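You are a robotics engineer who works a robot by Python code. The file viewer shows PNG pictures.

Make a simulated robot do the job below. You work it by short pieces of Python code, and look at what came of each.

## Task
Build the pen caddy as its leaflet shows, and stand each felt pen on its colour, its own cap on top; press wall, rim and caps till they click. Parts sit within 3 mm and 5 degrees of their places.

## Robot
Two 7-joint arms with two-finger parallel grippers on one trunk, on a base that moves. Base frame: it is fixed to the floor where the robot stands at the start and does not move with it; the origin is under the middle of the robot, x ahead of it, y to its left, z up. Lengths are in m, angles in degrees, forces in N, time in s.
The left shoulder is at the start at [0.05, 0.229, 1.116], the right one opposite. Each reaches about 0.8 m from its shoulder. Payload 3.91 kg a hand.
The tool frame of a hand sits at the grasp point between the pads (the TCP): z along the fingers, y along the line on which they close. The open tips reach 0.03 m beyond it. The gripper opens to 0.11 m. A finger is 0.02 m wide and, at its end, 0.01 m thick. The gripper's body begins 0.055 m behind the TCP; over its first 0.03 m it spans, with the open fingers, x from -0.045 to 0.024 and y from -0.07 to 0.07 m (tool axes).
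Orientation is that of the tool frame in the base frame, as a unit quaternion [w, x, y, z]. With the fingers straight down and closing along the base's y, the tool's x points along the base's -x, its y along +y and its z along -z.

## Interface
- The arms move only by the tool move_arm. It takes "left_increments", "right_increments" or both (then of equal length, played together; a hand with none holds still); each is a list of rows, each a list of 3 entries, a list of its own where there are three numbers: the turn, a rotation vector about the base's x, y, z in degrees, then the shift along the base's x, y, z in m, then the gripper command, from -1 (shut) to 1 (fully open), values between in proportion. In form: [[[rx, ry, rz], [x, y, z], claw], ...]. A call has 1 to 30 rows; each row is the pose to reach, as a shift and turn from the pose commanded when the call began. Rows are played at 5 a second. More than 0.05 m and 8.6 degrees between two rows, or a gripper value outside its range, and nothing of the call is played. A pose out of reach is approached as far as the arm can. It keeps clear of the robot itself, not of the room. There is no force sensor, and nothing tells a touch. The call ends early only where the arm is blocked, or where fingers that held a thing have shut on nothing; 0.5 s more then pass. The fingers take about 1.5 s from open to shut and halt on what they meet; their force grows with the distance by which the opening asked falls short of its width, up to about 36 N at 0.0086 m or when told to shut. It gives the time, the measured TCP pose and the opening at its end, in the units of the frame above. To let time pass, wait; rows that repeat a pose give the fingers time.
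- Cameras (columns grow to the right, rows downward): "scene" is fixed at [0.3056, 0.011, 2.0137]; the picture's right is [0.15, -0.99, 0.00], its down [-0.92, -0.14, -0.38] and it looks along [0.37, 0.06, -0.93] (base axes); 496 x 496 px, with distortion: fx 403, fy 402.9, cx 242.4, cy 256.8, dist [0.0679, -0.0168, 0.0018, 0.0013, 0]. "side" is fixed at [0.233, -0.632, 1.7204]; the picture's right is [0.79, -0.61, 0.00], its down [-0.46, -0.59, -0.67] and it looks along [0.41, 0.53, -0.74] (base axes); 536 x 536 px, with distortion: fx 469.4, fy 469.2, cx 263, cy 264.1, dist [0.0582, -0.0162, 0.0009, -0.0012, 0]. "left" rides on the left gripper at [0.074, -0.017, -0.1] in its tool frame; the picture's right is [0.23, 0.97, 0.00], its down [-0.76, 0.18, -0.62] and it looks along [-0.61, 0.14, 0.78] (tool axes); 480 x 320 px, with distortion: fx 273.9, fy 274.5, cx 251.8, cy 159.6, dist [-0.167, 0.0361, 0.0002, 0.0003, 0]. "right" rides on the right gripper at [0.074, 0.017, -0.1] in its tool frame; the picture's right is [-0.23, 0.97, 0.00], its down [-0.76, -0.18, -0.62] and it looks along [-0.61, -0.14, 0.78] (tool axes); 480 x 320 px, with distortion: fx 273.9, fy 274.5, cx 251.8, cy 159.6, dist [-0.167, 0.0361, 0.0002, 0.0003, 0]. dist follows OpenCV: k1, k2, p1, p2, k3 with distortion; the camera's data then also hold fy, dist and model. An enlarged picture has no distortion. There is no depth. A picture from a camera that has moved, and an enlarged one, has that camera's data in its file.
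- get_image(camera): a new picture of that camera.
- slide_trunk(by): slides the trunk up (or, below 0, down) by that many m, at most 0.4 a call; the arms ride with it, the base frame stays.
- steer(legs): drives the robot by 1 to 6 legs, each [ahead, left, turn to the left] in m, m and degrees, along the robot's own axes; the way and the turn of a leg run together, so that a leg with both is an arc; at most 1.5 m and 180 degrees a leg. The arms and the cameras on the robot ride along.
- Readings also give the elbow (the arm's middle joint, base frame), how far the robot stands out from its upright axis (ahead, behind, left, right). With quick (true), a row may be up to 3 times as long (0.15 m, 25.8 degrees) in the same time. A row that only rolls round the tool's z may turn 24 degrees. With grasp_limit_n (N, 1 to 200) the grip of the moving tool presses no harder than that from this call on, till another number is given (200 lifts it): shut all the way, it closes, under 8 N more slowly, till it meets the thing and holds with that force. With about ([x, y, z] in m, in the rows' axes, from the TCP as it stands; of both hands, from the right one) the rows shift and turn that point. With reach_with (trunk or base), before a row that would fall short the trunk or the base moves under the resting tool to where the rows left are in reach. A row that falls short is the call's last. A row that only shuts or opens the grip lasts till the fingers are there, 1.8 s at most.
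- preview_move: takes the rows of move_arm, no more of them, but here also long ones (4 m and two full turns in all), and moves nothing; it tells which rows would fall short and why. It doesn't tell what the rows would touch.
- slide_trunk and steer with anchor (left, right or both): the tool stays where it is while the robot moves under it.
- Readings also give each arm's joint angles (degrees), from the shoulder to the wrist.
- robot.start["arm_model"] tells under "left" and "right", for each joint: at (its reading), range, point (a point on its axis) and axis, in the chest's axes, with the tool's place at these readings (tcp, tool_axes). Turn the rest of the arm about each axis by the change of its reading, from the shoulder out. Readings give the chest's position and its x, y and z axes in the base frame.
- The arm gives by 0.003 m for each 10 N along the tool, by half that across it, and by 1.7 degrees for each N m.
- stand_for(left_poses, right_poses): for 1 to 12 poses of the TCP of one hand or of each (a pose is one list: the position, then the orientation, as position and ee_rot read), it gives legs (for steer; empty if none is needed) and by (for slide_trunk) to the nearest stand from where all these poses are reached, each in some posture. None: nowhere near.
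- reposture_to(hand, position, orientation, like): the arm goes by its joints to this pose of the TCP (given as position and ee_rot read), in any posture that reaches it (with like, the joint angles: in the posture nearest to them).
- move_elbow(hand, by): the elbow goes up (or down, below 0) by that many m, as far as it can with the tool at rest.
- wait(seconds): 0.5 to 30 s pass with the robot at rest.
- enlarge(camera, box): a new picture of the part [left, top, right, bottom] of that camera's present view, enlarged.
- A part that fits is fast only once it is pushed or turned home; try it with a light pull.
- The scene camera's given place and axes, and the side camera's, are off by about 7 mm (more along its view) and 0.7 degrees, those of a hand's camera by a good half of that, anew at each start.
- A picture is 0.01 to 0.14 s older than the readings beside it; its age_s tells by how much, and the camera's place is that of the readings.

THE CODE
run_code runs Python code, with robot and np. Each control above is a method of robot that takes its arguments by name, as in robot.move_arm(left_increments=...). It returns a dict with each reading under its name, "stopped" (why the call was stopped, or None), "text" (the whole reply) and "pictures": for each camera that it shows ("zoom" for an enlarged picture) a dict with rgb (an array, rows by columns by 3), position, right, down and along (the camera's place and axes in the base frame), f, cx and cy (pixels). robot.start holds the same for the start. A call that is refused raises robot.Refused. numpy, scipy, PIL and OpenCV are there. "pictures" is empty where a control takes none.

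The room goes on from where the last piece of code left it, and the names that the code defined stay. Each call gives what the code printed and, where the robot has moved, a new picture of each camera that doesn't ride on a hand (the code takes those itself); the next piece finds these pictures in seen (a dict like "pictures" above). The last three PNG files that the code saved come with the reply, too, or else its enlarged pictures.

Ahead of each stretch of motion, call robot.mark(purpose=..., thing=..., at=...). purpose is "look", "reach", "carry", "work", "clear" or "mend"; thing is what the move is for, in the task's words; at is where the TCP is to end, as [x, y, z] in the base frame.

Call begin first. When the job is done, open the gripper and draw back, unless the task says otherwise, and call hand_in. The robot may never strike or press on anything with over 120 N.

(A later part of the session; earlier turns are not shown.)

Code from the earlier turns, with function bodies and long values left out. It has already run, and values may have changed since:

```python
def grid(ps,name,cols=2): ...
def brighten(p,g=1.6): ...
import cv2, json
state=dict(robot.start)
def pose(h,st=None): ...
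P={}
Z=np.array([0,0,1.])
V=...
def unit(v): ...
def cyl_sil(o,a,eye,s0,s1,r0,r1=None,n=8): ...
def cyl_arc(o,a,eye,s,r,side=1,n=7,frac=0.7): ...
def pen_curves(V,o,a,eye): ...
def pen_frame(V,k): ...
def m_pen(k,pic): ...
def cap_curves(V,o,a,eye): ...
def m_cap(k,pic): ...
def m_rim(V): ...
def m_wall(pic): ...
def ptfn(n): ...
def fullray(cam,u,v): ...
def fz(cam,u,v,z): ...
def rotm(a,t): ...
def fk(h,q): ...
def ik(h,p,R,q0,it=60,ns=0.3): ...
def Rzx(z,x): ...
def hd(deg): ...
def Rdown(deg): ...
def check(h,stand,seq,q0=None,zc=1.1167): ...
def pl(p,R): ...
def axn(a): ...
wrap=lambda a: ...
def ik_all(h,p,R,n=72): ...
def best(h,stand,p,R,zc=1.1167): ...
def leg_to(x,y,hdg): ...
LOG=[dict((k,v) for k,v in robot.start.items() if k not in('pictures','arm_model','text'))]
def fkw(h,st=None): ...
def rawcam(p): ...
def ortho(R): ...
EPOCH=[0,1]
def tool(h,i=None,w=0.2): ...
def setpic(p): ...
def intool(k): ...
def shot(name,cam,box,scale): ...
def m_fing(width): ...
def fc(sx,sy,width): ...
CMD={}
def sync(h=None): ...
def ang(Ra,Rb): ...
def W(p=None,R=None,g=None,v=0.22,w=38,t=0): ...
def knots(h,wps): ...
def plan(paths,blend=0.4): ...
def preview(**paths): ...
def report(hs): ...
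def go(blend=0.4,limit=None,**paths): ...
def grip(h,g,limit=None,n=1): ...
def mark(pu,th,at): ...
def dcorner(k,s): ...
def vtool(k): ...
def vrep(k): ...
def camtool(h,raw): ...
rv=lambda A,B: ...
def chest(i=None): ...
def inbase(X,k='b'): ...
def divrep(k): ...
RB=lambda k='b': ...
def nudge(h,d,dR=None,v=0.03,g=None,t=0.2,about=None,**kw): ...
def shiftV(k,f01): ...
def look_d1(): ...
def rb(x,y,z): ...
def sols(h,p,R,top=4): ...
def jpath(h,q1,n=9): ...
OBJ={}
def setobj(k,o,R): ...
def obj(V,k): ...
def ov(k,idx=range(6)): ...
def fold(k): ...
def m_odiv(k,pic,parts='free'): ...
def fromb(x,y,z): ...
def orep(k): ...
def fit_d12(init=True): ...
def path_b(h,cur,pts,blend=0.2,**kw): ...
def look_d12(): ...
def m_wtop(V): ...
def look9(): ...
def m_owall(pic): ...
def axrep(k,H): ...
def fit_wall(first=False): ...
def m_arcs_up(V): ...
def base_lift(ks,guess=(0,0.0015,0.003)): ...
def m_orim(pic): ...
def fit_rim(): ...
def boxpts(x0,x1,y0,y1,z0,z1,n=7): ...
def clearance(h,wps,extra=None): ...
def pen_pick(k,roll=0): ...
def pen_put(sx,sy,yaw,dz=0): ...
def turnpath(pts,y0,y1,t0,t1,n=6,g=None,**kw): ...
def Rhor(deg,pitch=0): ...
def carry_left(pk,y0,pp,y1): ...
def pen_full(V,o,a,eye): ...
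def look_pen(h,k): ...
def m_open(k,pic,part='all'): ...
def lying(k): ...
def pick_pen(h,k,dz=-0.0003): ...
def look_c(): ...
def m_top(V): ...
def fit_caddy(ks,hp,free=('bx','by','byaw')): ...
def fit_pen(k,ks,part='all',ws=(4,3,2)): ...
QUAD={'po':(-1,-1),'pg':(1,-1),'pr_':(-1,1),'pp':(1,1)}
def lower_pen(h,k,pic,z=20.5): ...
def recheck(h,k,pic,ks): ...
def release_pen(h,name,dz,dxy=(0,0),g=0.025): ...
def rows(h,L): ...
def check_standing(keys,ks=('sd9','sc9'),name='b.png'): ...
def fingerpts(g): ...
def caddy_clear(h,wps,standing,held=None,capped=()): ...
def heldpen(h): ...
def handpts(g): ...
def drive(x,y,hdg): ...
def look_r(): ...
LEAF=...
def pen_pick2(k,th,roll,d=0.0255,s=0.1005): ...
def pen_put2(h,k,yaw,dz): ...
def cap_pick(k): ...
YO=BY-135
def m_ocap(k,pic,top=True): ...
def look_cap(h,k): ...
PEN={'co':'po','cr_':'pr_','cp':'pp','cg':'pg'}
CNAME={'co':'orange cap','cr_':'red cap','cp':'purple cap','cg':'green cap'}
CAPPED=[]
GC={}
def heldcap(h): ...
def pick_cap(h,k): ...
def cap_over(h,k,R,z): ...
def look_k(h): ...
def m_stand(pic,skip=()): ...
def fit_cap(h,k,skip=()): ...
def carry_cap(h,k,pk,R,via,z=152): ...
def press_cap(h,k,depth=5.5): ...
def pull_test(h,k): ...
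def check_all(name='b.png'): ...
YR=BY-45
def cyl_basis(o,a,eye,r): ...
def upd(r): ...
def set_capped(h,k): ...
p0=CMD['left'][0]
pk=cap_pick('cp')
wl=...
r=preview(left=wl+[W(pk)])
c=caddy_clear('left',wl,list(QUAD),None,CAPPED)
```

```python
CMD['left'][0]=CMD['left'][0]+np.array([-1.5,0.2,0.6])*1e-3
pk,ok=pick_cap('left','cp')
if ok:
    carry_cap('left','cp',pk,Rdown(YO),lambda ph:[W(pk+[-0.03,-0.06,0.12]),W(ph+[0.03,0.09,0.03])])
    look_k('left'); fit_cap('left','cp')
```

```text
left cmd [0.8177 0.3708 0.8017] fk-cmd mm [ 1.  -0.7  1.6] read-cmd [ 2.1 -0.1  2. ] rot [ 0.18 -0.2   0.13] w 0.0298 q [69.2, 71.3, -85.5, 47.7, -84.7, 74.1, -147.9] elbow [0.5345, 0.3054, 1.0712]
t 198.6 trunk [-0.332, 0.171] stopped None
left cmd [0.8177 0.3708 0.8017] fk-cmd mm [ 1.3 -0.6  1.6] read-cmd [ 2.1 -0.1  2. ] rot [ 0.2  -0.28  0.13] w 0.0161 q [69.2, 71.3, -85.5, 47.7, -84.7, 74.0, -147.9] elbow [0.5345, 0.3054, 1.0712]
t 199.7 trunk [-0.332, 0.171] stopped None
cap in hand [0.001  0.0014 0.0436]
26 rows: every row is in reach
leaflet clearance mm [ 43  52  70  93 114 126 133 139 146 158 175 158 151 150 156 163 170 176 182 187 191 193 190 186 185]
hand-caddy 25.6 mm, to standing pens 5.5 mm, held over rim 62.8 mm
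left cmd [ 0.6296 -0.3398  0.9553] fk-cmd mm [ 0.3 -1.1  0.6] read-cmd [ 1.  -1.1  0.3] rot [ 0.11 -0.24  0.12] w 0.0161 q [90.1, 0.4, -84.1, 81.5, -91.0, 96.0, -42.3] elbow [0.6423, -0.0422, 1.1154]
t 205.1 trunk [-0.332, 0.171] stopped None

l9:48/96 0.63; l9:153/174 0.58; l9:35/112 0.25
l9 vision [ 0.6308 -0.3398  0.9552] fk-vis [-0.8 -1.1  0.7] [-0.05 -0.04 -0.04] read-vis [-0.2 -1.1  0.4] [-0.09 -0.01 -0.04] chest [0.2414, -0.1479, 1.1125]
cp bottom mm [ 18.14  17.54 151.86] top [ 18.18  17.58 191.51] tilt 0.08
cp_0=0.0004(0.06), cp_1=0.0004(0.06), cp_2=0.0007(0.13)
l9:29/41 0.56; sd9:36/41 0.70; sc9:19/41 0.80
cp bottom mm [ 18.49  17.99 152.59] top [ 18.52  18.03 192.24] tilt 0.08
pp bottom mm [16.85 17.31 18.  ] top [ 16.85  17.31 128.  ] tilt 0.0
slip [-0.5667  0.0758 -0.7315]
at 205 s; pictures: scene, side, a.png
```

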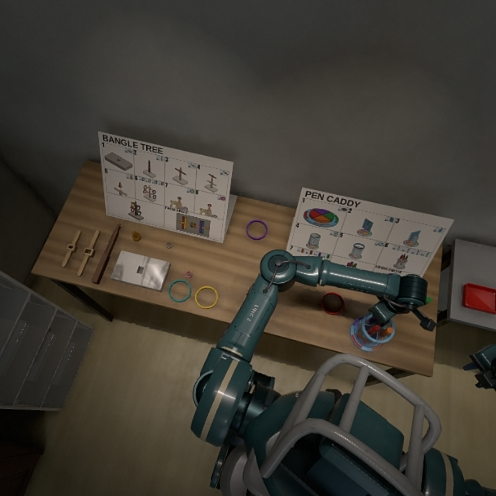

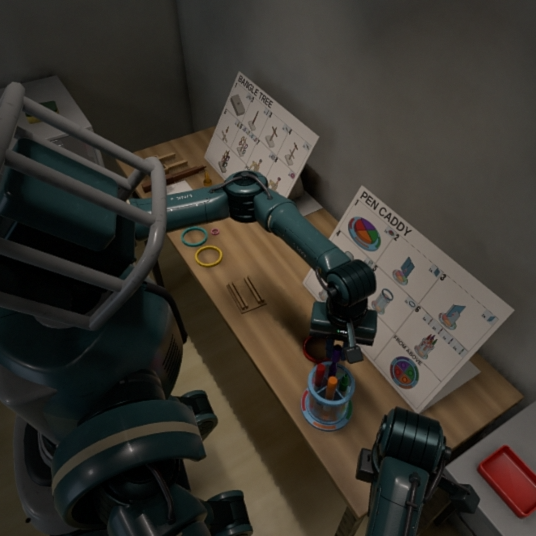

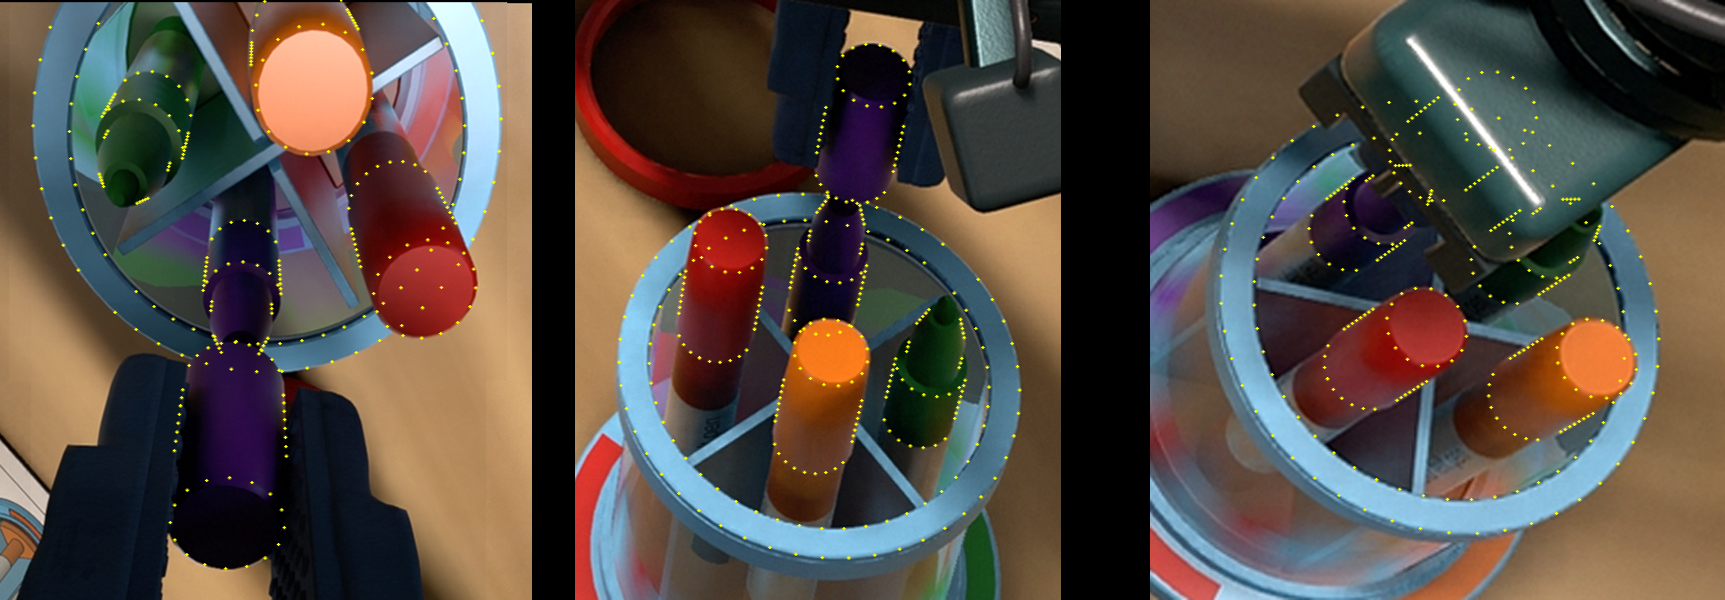

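```python
CMD['left'][0]=CMD['left'][0]+np.array([0.9,0,0])*1e-3
press_cap('left','cp')
if abs(inbase(OBJ['cp'][0])[2]-0.118)<0.001: pull_test('left','cp')
```

```text
left cmd [ 0.6291 -0.3401  0.9155] fk-cmd mm [ 0.2 -0.3  4.2] read-cmd [-0.8  0.   4.6] rot [ 0.12 -0.34  0.14] w 0.0161 q [86.9, 0.7, -86.9, 82.1, -93.8, 92.8, -42.1] elbow [0.646, -0.0402, 1.0974]
t 207.7 trunk [-0.332, 0.171] stopped None

l9:39/96 0.37; l9:110/128 0.64; l9:38/112 0.51
l9 vision [ 0.629  -0.3398  0.9199] fk-vis [ 0.4 -0.5 -0.2] [0.09 0.04 0.09] read-vis [-0.7 -0.3  0.2] [-0.05  0.01  0.07] chest [0.2407, -0.149, 1.1127]
cp bottom mm [ 16.68  17.51 116.98] top [ 16.59  17.61 156.63] tilt 0.2
cp_0=0.0000(0.06), cp_1=-0.0000(0.07), cp_2=0.0007(0.13)
l9:24/41 0.61; sd9:28/41 0.59; sc9:24/41 1.06
cp bottom mm [ 16.72  17.48 117.68] top [ 16.63  17.58 157.32] tilt 0.2
pp bottom mm [16.85 17.31 18.  ] top [ 16.85  17.31 128.  ] tilt 0.0
slip [-0.0179 -0.0544 -0.6964]
give 0.004399688535882462
left cmd [ 0.6291 -0.3401  0.9239] fk-cmd mm [-0.5 -0.5  0.1] read-cmd [-0.5  0.  -1. ] rot [ 0.2  -0.29  0.13] w 0.0161 q [87.3, 0.6, -86.6, 82.1, -93.4, 93.2, -42.0] elbow [0.6422, -0.043, 1.0992]
t 208.7 trunk [-0.332, 0.171] stopped None

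l9:40/96 0.37; l9:112/128 0.66; l9:36/112 0.39
l9 vision [ 0.6289 -0.3401  0.9231] fk-vis [-0.2 -0.5  1. ] [ 0.04 -0.05  0.08] read-vis [-0.3  0.  -0.2] [ 0.08 -0.05  0.06] chest [0.241, -0.1492, 1.1125]
cp bottom mm [ 16.49  17.3  120.12] top [ 16.5   17.35 159.77] tilt 0.07
cp_0=-0.0001(0.06), cp_1=-0.0001(0.07), cp_2=0.0009(0.13)
l9:29/41 0.51; sd9:31/41 0.62; sc9:19/41 0.91
cp bottom mm [ 16.44  17.18 121.04] top [ 16.45  17.23 160.68] tilt 0.07
pp bottom mm [16.85 17.31 18.  ] top [ 16.85  17.31 128.  ] tilt 0.0
slip [ 0.1079 -0.0487 -0.9159]
band row if pen came along [90.5492 50.6356] if not [90.9024 44.985 ]
at 209 s; pictures: scene, side, a.png, b.png
```

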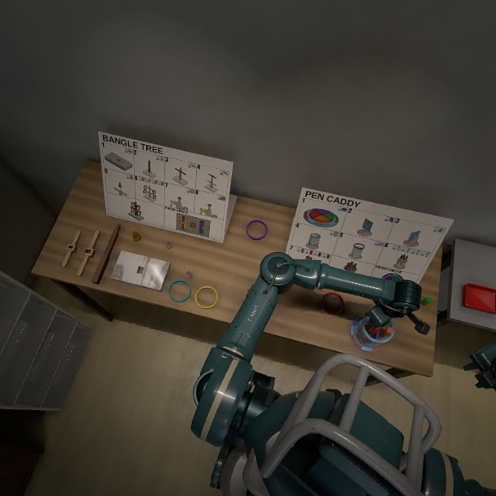

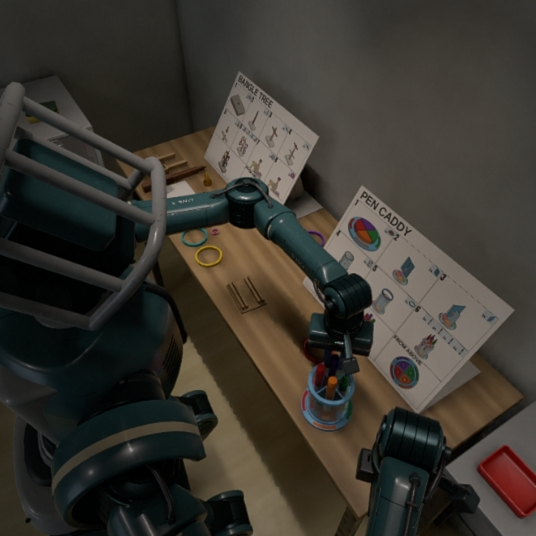

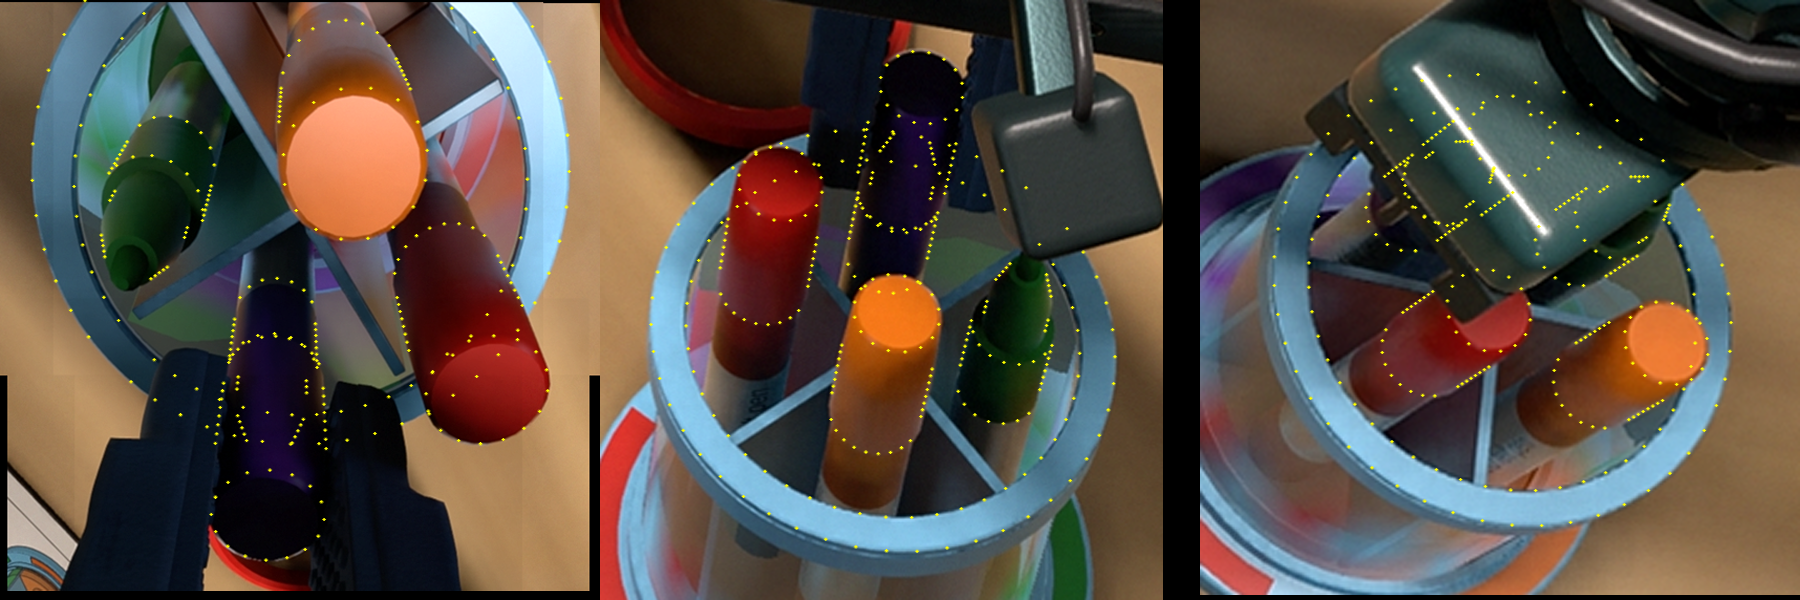

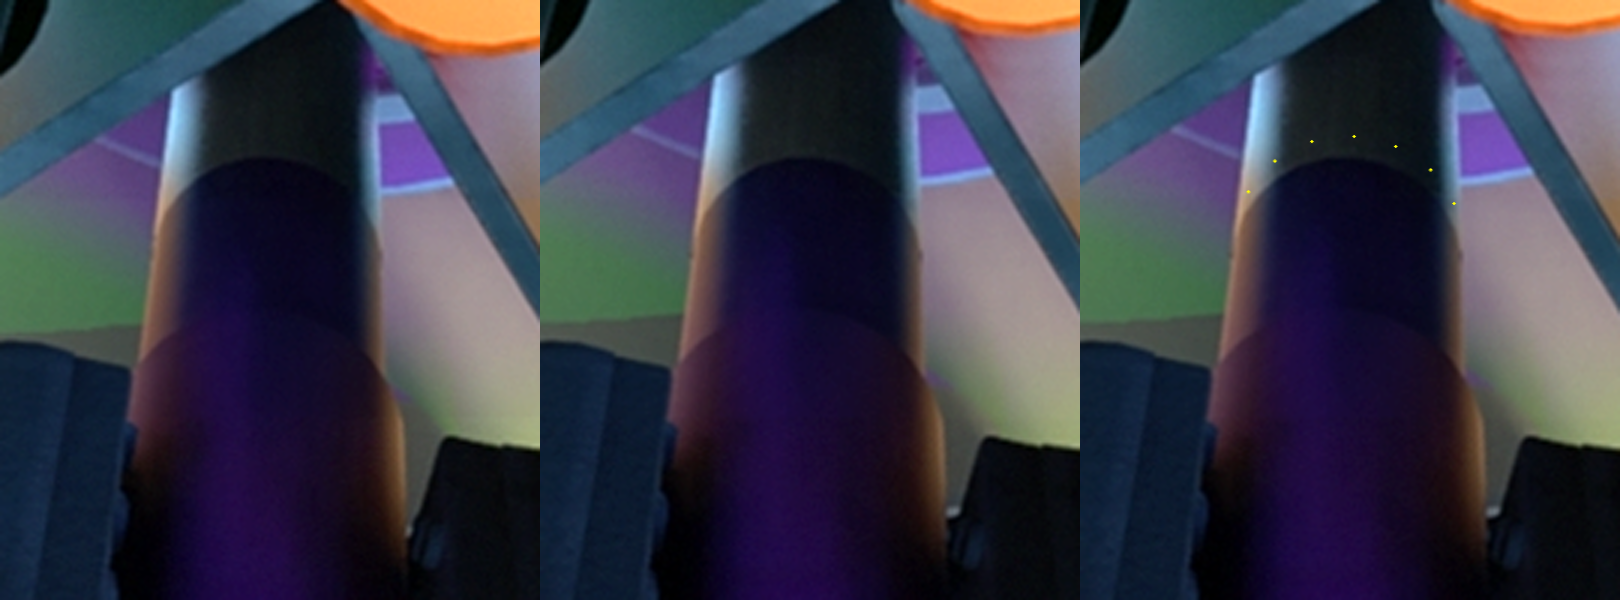

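```python
set_capped('left','cp')
pk=cap_pick('cg')
for y in (-49,-65,-80,-95): print(y,LEAF.query(pk+handpts(0.034)@Rdown(y).T)[0].min())
report(['right'])
```

```text
left cmd [ 0.6299 -0.3401  0.9204] fk-cmd mm [-0.1 -0.8  0.4] read-cmd [-0.1 -0.7  0.1] rot [ 0.18 -0.22  0.13] w 0.0161 q [87.0, 0.6, -86.8, 81.8, -93.6, 92.9, -42.3] elbow [0.6442, -0.0393, 1.0969]
t 209.7 trunk [-0.332, 0.171] stopped None
left cmd [ 0.6299 -0.3401  0.9204] fk-cmd mm [-0.  -0.5 -0.2] read-cmd [-0.2 -0.7  0. ] rot [ 0.28 -0.23  0.12] w 0.0271 q [87.0, 0.6, -86.9, 81.8, -93.6, 92.9, -42.3] elbow [0.6442, -0.0393, 1.0969]
t 210.3 trunk [-0.332, 0.171] stopped None
-49 0.013998346616990847
-65 0.014817883952514991
-80 0.011143355067171335
-95 0.016906126821332478
right cmd [ 0.4972 -0.5636  0.98  ] fk-cmd mm [2.7 0.9 0.5] read-cmd [ 2.8 -0.7  1.1] rot [ 0.01 -0.36  0.06] w 0.0346 q [72.0, 75.0, -58.1, 121.9, 93.6, -104.4, -96.2] elbow [0.2375, -0.6947, 1.0939]
t 210.3 trunk [-0.332, 0.171] stopped None
at 210 s; pictures: scene, side
```

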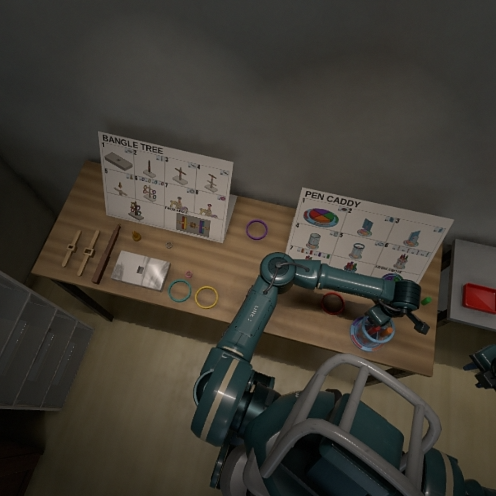

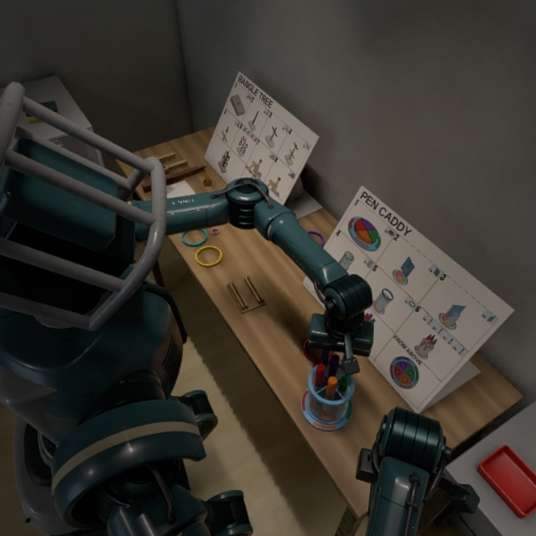

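```python
CMD['right'][0]=CMD['right'][0]+np.array([2.2,0.4,0.5])*1e-3
p0=CMD['left'][0]; LREST=np.array([0.64,-0.03,1.01])
wl=[W(p0+Z*0.042,v=0.07),W(p0+[0.003,0.06,0.06]),W(LREST)]
wr=[W(pk+[-0.04,-0.01,0.13],Rdown(YR)),W(pk+Z*0.07),W(pk+Z*0.036,v=0.1)]
r=preview(left=wl,right=wr); c=caddy_clear('left',wl,list(QUAD),None,CAPPED); clearance('right',wr+[W(pk)])
if 'every row is in reach' in r and c>0.003:
    mark('reach','green cap',pk)
    go(left=wl,right=wr); look_cap('right','cg'); check_all()
```

```text
13 rows: every row is in reach
hand-caddy 25.8 mm, to standing pens 4.4 mm, held over rim 9000.0 mm
leaflet clearance mm [282 251 210 168 127  87  53  33  23  16  14]
left cmd [ 0.64 -0.03  1.01] fk-cmd mm [-0.1  0.8  0.1] read-cmd [ 0.8 -0.1  1.4] rot [ 0.26 -0.24  0.19] w 0.0271 q [91.5, 58.8, -73.3, 125.7, -78.9, 104.3, -54.9] elbow [0.5877, 0.2563, 1.1247]
right cmd [ 0.7386 -0.5289  0.8377] fk-cmd mm [0.1 0.  0.2] read-cmd [-1.   0.8 -0.2] rot [-0.02 -0.52 -0.12] w 0.0346 q [71.0, 30.5, -70.9, 64.4, 71.2, -90.5, -115.4] elbow [0.4418, -0.5921, 1.0287]
t 214.0 trunk [-0.332, 0.171] stopped None
cgx=0.7389(0.04), cgy=-0.5295(0.05)
rp:30/30 0.46
change mm [ 0.3176 -0.5828]
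bx=0.6108(0.03), by=-0.3565(0.03), byaw=-0.0711(0.94)
sd9:64/112 0.19; sc9:86/112 0.11; sd9:86/96 0.50; sc9:92/96 0.34
co bottom mm [-17.07 -16.49 118.56] top [-17.07 -16.49 158.21] tilt 0.0
cr_ bottom mm [-17.82  17.28 117.74] top [-17.82  17.28 157.39] tilt 0.0
cp bottom mm [ 18.42  17.89 117.97] top [ 18.42  17.89 157.61] tilt 0.0
pg bottom mm [ 17.2  -17.34  18.  ] top [ 17.2  -17.34 128.  ] tilt 0.0
at 214 s; pictures: scene, side, a.png, b.png
```

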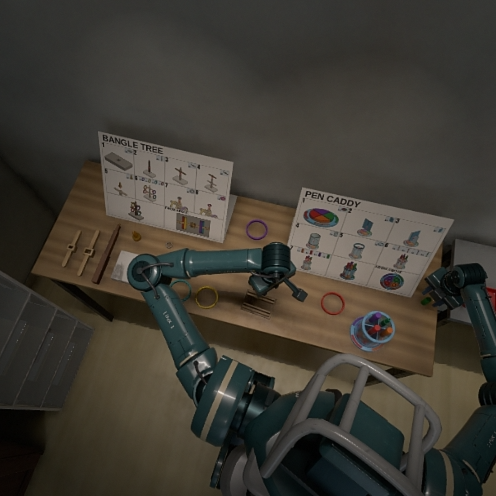

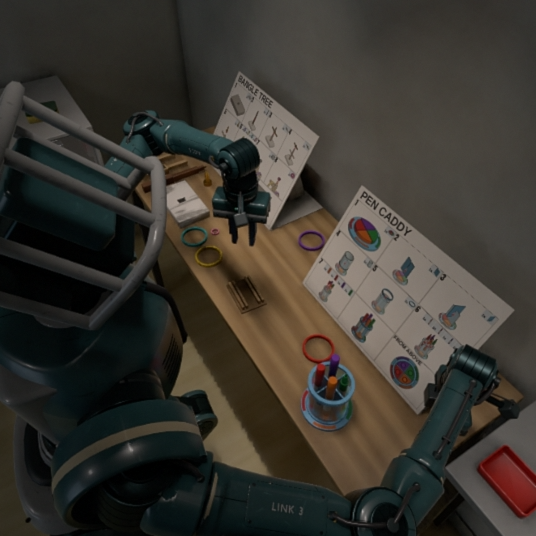

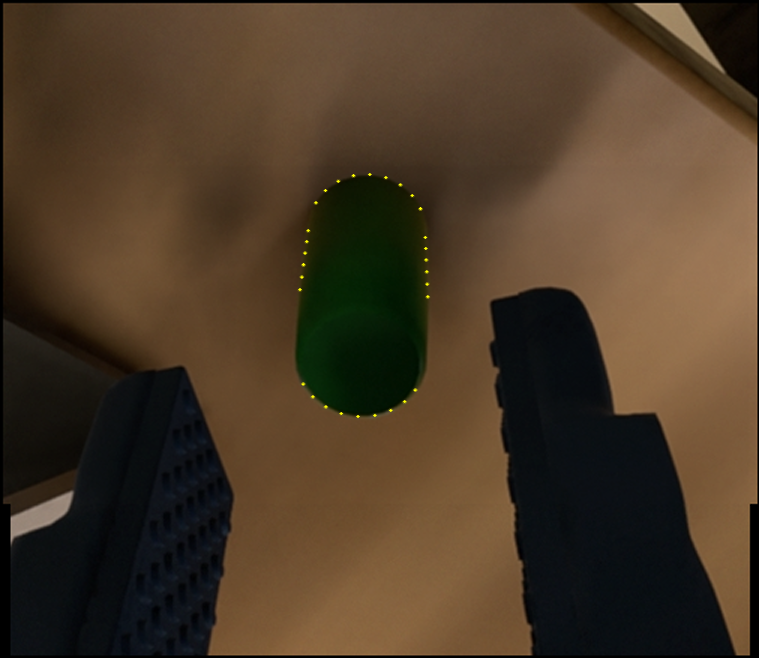

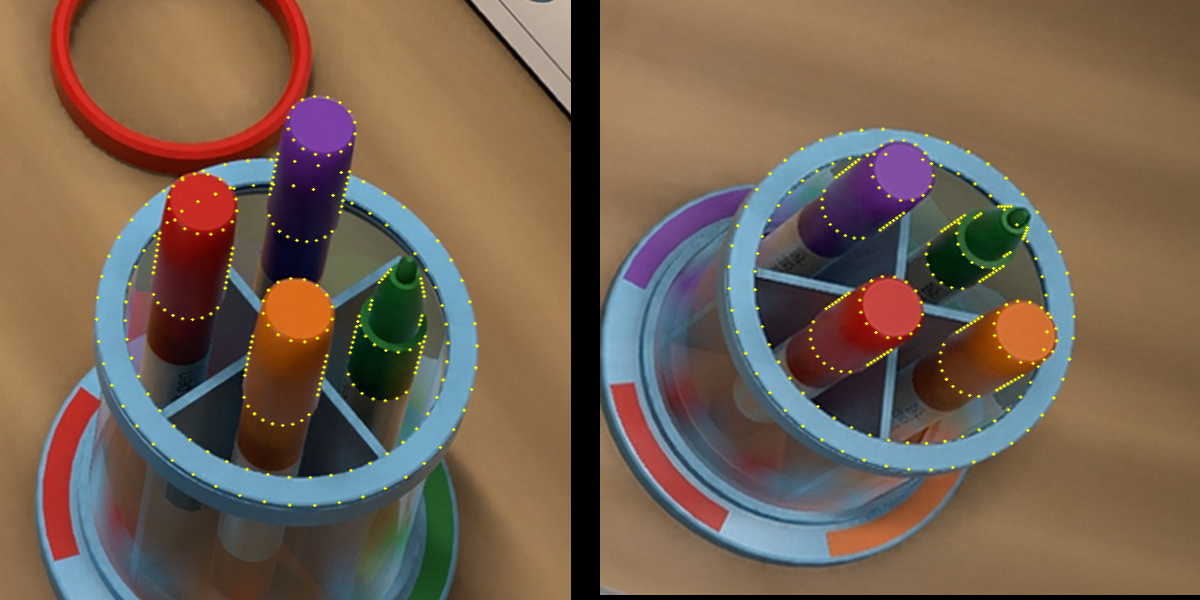

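```python
CMD['right'][1]=rotm(np.array([0,1.,0]),np.radians(-0.42))@CMD['right'][1]
def pick_cap(h,k,R=None):
    pk=cap_pick(k); go(**{h:[W(pk,R,0.03,v=0.07)]}); grip(h,0,limit=28)
    t,R=tool(h); g=R.T@(np.array([V[k+'x'],V[k+'y'],V['z0']])-t); print('cap in hand',g); g[1]=0
    GC[h]=(g,Rzx([*(R.T@Z)[:1],0,-1],[1,0,0])); return pk,0.013<state[h+'_gripper_width']<0.0185
pk,ok=pick_cap('right','cg',Rdown(YR))
if ok:
    carry_cap('right','cg',pk,Rdown(YR),lambda ph:[W(pk+[-0.02,0.02,0.12]),W(ph+[0.04,-0.055,0.03])])
    look_k('right'); fit_cap('right','cg')
```

```text
right cmd [ 0.7389 -0.5295  0.8017] fk-cmd mm [-0.7  1.   0.5] read-cmd [-1.4  1.   1.7] rot [-0.03  0.03 -0.04] w 0.0321 q [68.1, 29.0, -71.6, 61.2, 69.8, -87.1, -116.9] elbow [0.4425, -0.5814, 1.0152]
t 215.4 trunk [-0.332, 0.171] stopped None
right cmd [ 0.7389 -0.5295  0.8017] fk-cmd mm [-1.   0.1  0.6] read-cmd [-1.5  0.9  1.6] rot [-0.06  0.03 -0.19] w 0.0162 q [68.1, 29.1, -71.6, 61.2, 69.8, -87.1, -116.8] elbow [0.4425, -0.5814, 1.0152]
t 216.5 trunk [-0.332, 0.171] stopped None
cap in hand [ 0.0009 -0.0007  0.0428]
14 rows: every row is in reach
leaflet clearance mm [ 16  23  36  60  83  96 120 143 159 168 169 165 163]
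hand-caddy 24.8 mm, to standing pens 3.9 mm, held over rim 63.1 mm
right cmd [ 0.6262 -0.3744  0.9545] fk-cmd mm [ 0.1 -0.1 -0.6] read-cmd [ 0.6 -0.8  0.6] rot [-0.02  0.09 -0.06] w 0.0162 q [84.3, 33.9, -77.4, 105.5, 88.0, -100.4, -75.6] elbow [0.4419, -0.6045, 1.0927]
t 219.4 trunk [-0.332, 0.171] stopped None

r9:61/96 0.43; r9:78/169 0.70; r9:77/112 0.35
r9 vision [ 0.626  -0.3743  0.9542] fk-vis [ 0.2 -0.3 -0.3] [ 0.02  0.12 -0.  ] read-vis [ 0.8 -0.9  0.9] [ 0.05  0.   -0.09] chest [0.2408, -0.1476, 1.1139]
cg bottom mm [ 17.07 -17.27 151.69] top [ 17.08 -17.25 191.33] tilt 0.03
cg_0=0.0004(0.04), cg_1=0.0000(0.06), cg_2=0.0004(0.09)
r9:22/41 0.66; sd9:18/41 0.98; sc9:15/41 0.73
cg bottom mm [ 17.45 -17.24 152.09] top [ 17.45 -17.22 191.74] tilt 0.03
pg bottom mm [ 17.2  -17.34  18.  ] top [ 17.2  -17.34 128.  ] tilt 0.0
slip [ 0.2436 -0.2874 -0.406 ]
at 219 s; pictures: scene, side, a.png
```

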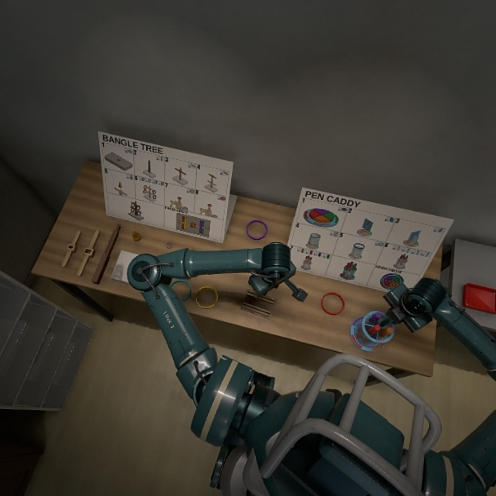

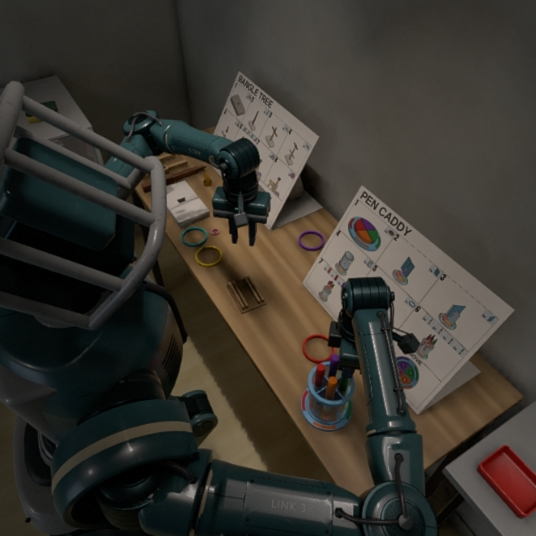

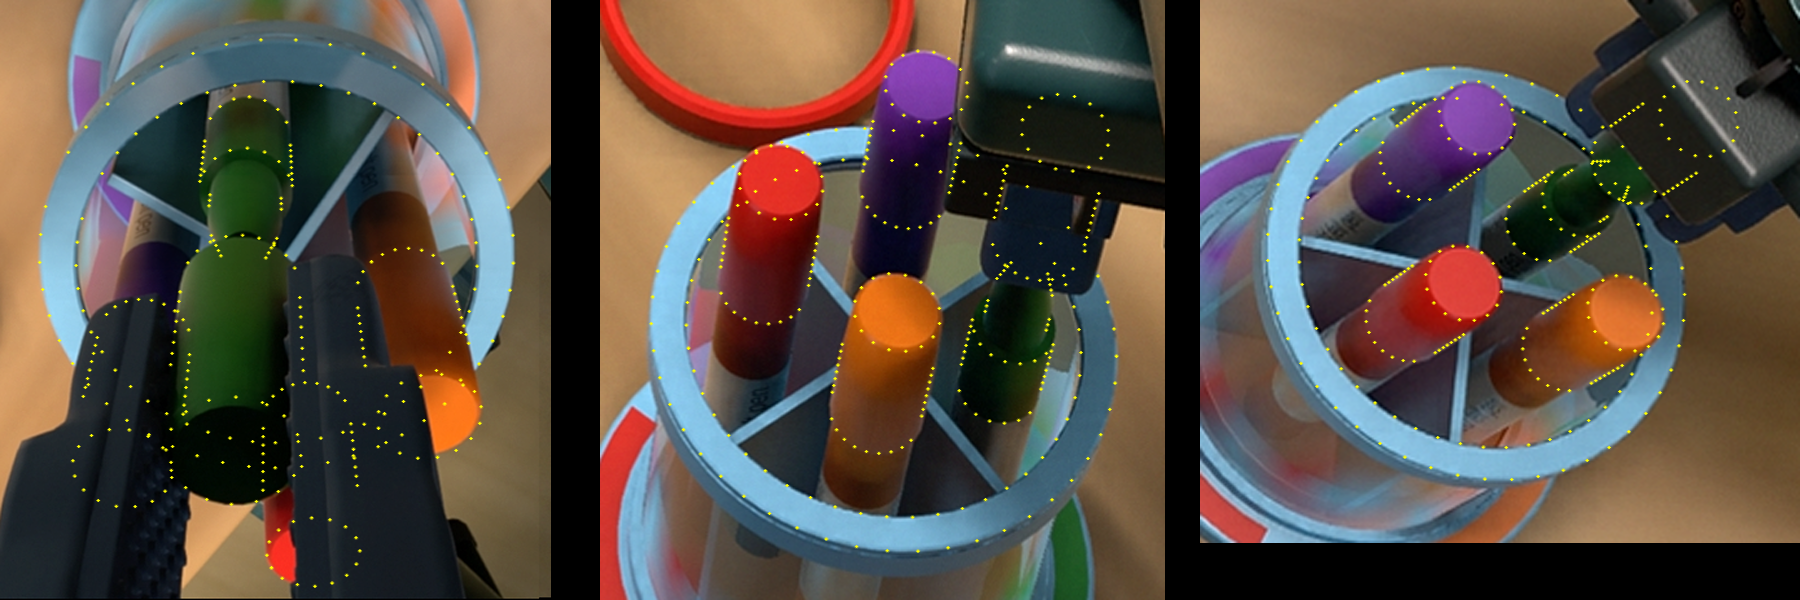

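```python
press_cap('right','cg')
if abs(inbase(OBJ['cg'][0])[2]-0.118)<0.001: pull_test('right','cg')
```

```text
right cmd [ 0.626  -0.3744  0.915 ] fk-cmd mm [0.6 0.4 4.2] read-cmd [-0.7  0.4  5.7] rot [-0.13 -0.19 -0.18] w 0.0162 q [80.7, 34.2, -79.4, 105.9, 83.8, -97.2, -75.8] elbow [0.4406, -0.6073, 1.0749]
t 222.0 trunk [-0.332, 0.171] stopped None

r9:68/96 0.30; r9:26/123 0.46; r9:71/112 0.32
r9 vision [ 0.6257 -0.3739  0.9197] fk-vis [ 0.9 -0.2 -0.5] [ 0.09  0.02 -0.04] read-vis [-0.4 -0.1  1. ] [ 0.13 -0.   -0.11] chest [0.2403, -0.1474, 1.114]
cg bottom mm [ 17.11 -16.97 117.41] top [ 16.97 -16.84 157.06] tilt 0.28
cg_0=-0.0000(0.05), cg_1=0.0003(0.05), cg_2=-0.0001(0.09)
r9:19/41 0.48; sd9:17/41 0.40; sc9:13/41 0.84
cg bottom mm [ 17.07 -16.68 117.36] top [ 16.93 -16.55 157.01] tilt 0.28
pg bottom mm [ 17.2  -17.34  18.  ] top [ 17.2  -17.34 128.  ] tilt 0.0
slip [-0.2324 -0.1748  0.0488]
give 0.004717640069177409
right cmd [ 0.626  -0.3744  0.9237] fk-cmd mm [ 0.2  0.7 -0.8] read-cmd [ 0.3  2.  -0.7] rot [-0.08  0.08 -0.11] w 0.0162 q [81.0, 34.1, -79.1, 105.8, 84.4, -97.7, -75.8] elbow [0.4392, -0.6052, 1.0769]
t 223.1 trunk [-0.332, 0.171] stopped None

r9:65/96 0.39; r9:32/123 0.46; r9:70/112 0.29
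r9 vision [ 0.6259 -0.3737  0.9231] fk-vis [ 0.3  0.  -0.3] [ 0.02  0.04 -0.07] read-vis [ 0.4  1.3 -0.1] [-0.    0.01  0.03] chest [0.2408, -0.1476, 1.1138]
cg bottom mm [ 17.04 -16.75 120.85] top [ 17.08 -16.69 160.49] tilt 0.1
cg_0=0.0002(0.05), cg_1=-0.0002(0.06), cg_2=0.0005(0.09)
r9:17/41 1.01; sd9:21/41 0.39; sc9:11/41 1.04
cg bottom mm [ 17.22 -16.95 121.38] top [ 17.26 -16.89 161.03] tilt 0.1
pg bottom mm [ 17.2  -17.34  18.  ] top [ 17.2  -17.34 128.  ] tilt 0.0
slip [ 0.2687  0.0125 -0.5355]
band row if pen came along [91.3046 51.0271] if not [91.2535 44.7355]
at 223 s; pictures: scene, side, a.png, b.png
```

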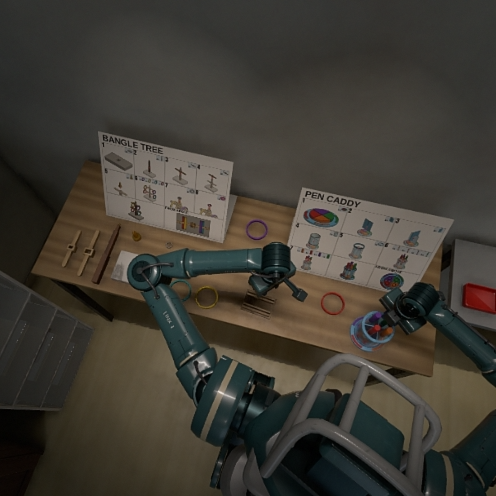

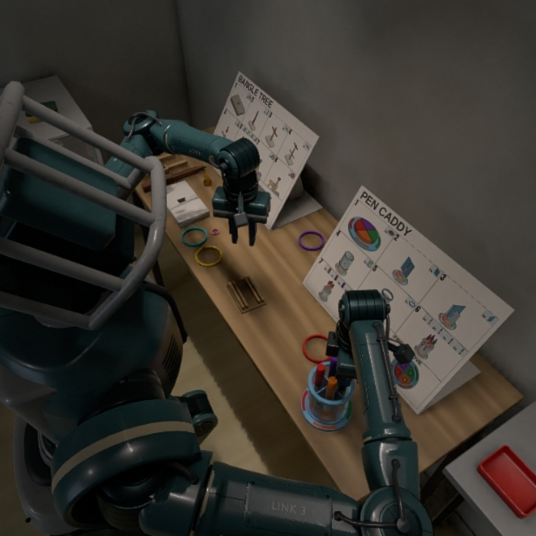

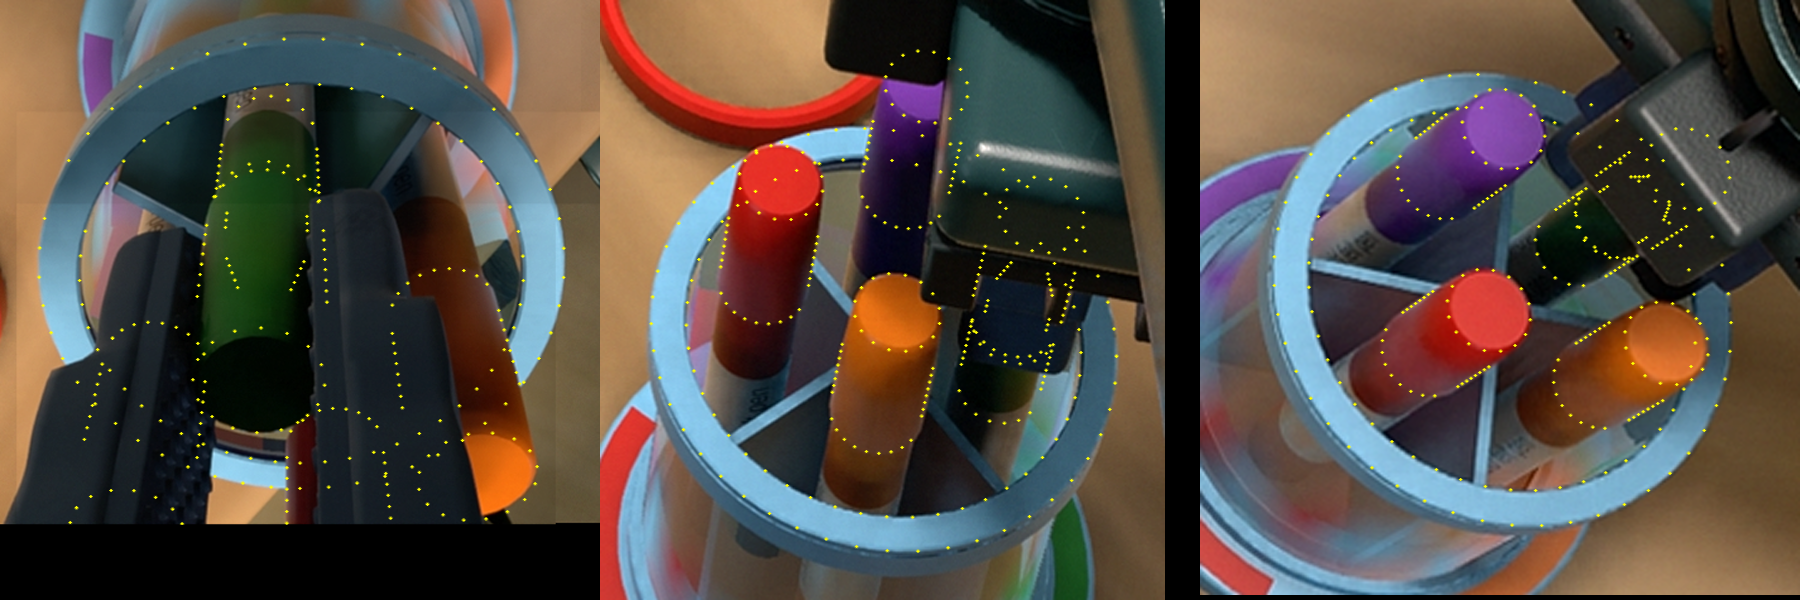

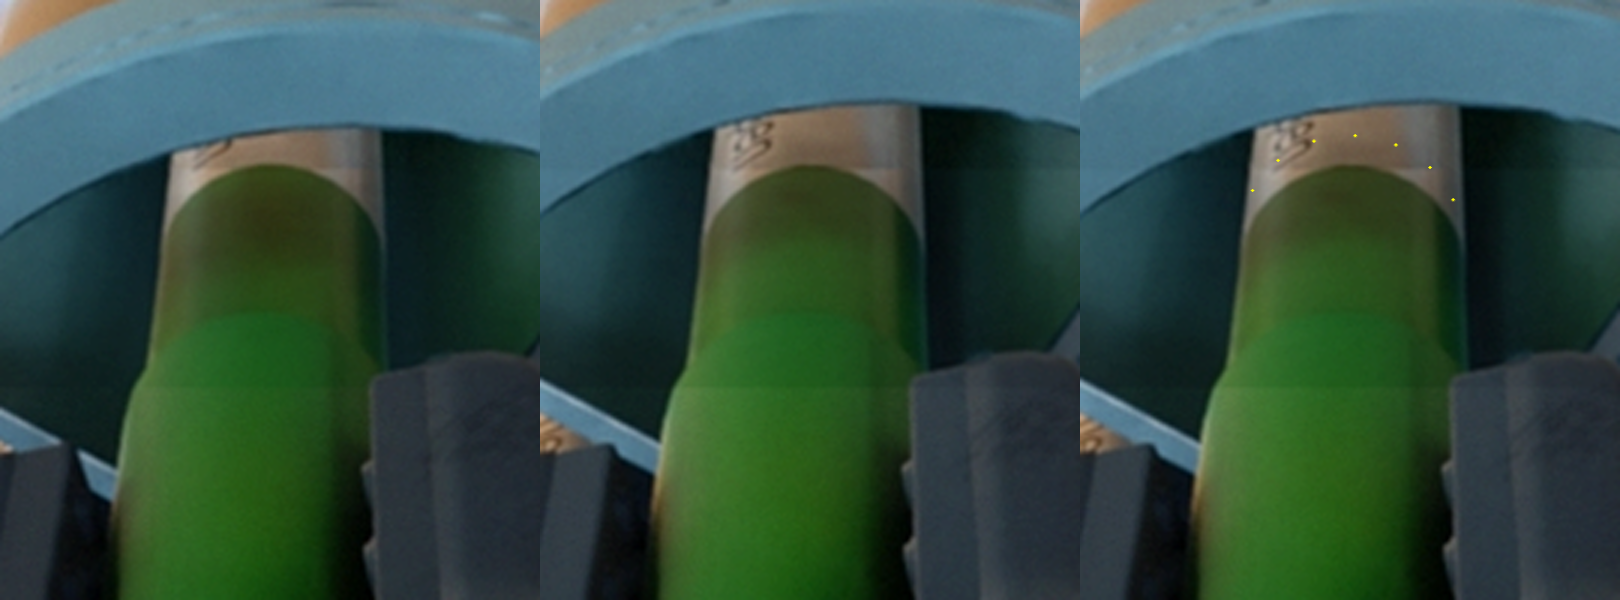

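```python
set_capped('right','cg')
p0=CMD['right'][0]; REND=np.array([0.51,-0.57,1.0])
wr=[W(p0+Z*0.042,v=0.07),W(p0+[-0.01,-0.04,0.065],g=0.04),W(REND,g=0.11)]
wl=[W(g=0.11,t=1.0)]
r=preview(right=wr,left=wl); c=caddy_clear('right',wr,list(QUAD),None,CAPPED)
if 'every row is in reach' in r and c>0.003:
    mark('clear','green cap',REND); go(right=wr,left=wl)
check_all('a.png')
shot('scE','scene',[20,130,460,390],3)
a=cv2.resize(P['sc0']['rgb'],None,fx=0.5,fy=0.5,interpolation=cv2.INTER_AREA)
grid([brighten({'rgb':a},1.4),brighten(P['scE'],1.4)],'b.png',1)
```

```text
right cmd [ 0.626  -0.3745  0.9199] fk-cmd mm [-0.6  1.  -0. ] read-cmd [0.1 1.3 0.6] rot [-0.07  0.07 -0.11] w 0.0162 q [80.7, 34.2, -79.3, 106.0, 84.1, -97.4, -75.7] elbow [0.4375, -0.6055, 1.0741]
t 224.2 trunk [-0.332, 0.171] stopped None
right cmd [ 0.626  -0.3745  0.9199] fk-cmd mm [-0.9  1.3  0. ] read-cmd [0.1 1.2 0.7] rot [-0.07  0.06 -0.03] w 0.0272 q [80.7, 34.2, -79.3, 106.1, 84.1, -97.4, -75.7] elbow [0.4375, -0.6055, 1.0741]
t 224.8 trunk [-0.332, 0.171] stopped None
11 rows: every row is in reach
hand-caddy 25.3 mm, to standing pens 3.8 mm, held over rim 9000.0 mm
chest height changed [-2.6 -2.6 -2.2]
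right cmd [ 0.51 -0.57  1.  ] fk-cmd mm [0.6 0.2 1.1] read-cmd [0.3 0.6 1.4] rot [ 0.21 -0.16 -0.11] w 0.11 q [85.0, 74.0, -68.4, 117.9, 96.9, -105.2, -101.9] elbow [0.2498, -0.6911, 1.1085]
left cmd [ 0.64 -0.03  1.01] fk-cmd mm [0.8 0.5 1.3] read-cmd [1.1 0.1 1.1] rot [ 0.13 -0.26  0.12] w 0.1071 q [91.9, 58.7, -73.0, 125.5, -78.4, 104.6, -54.9] elbow [0.5914, 0.2539, 1.1223]
t 227.5 trunk [-0.332, 0.171] stopped None
bx=0.6108(0.03), by=-0.3565(0.03), byaw=-0.0711(0.97)
sd9:60/112 0.14; sc9:87/112 0.12; sd9:83/96 0.48; sc9:88/96 0.36
co bottom mm [-17.11 -16.56 118.62] top [-17.11 -16.56 158.27] tilt 0.0
cr_ bottom mm [-17.83  17.29 117.77] top [-17.83  17.29 157.41] tilt 0.0
cp bottom mm [ 18.38  17.85 117.99] top [ 18.38  17.85 157.63] tilt 0.0
cg bottom mm [ 14.92 -15.86 118.34] top [ 14.92 -15.86 157.98] tilt 0.0
at 228 s; pictures: scene, side, a.png, b.png
```

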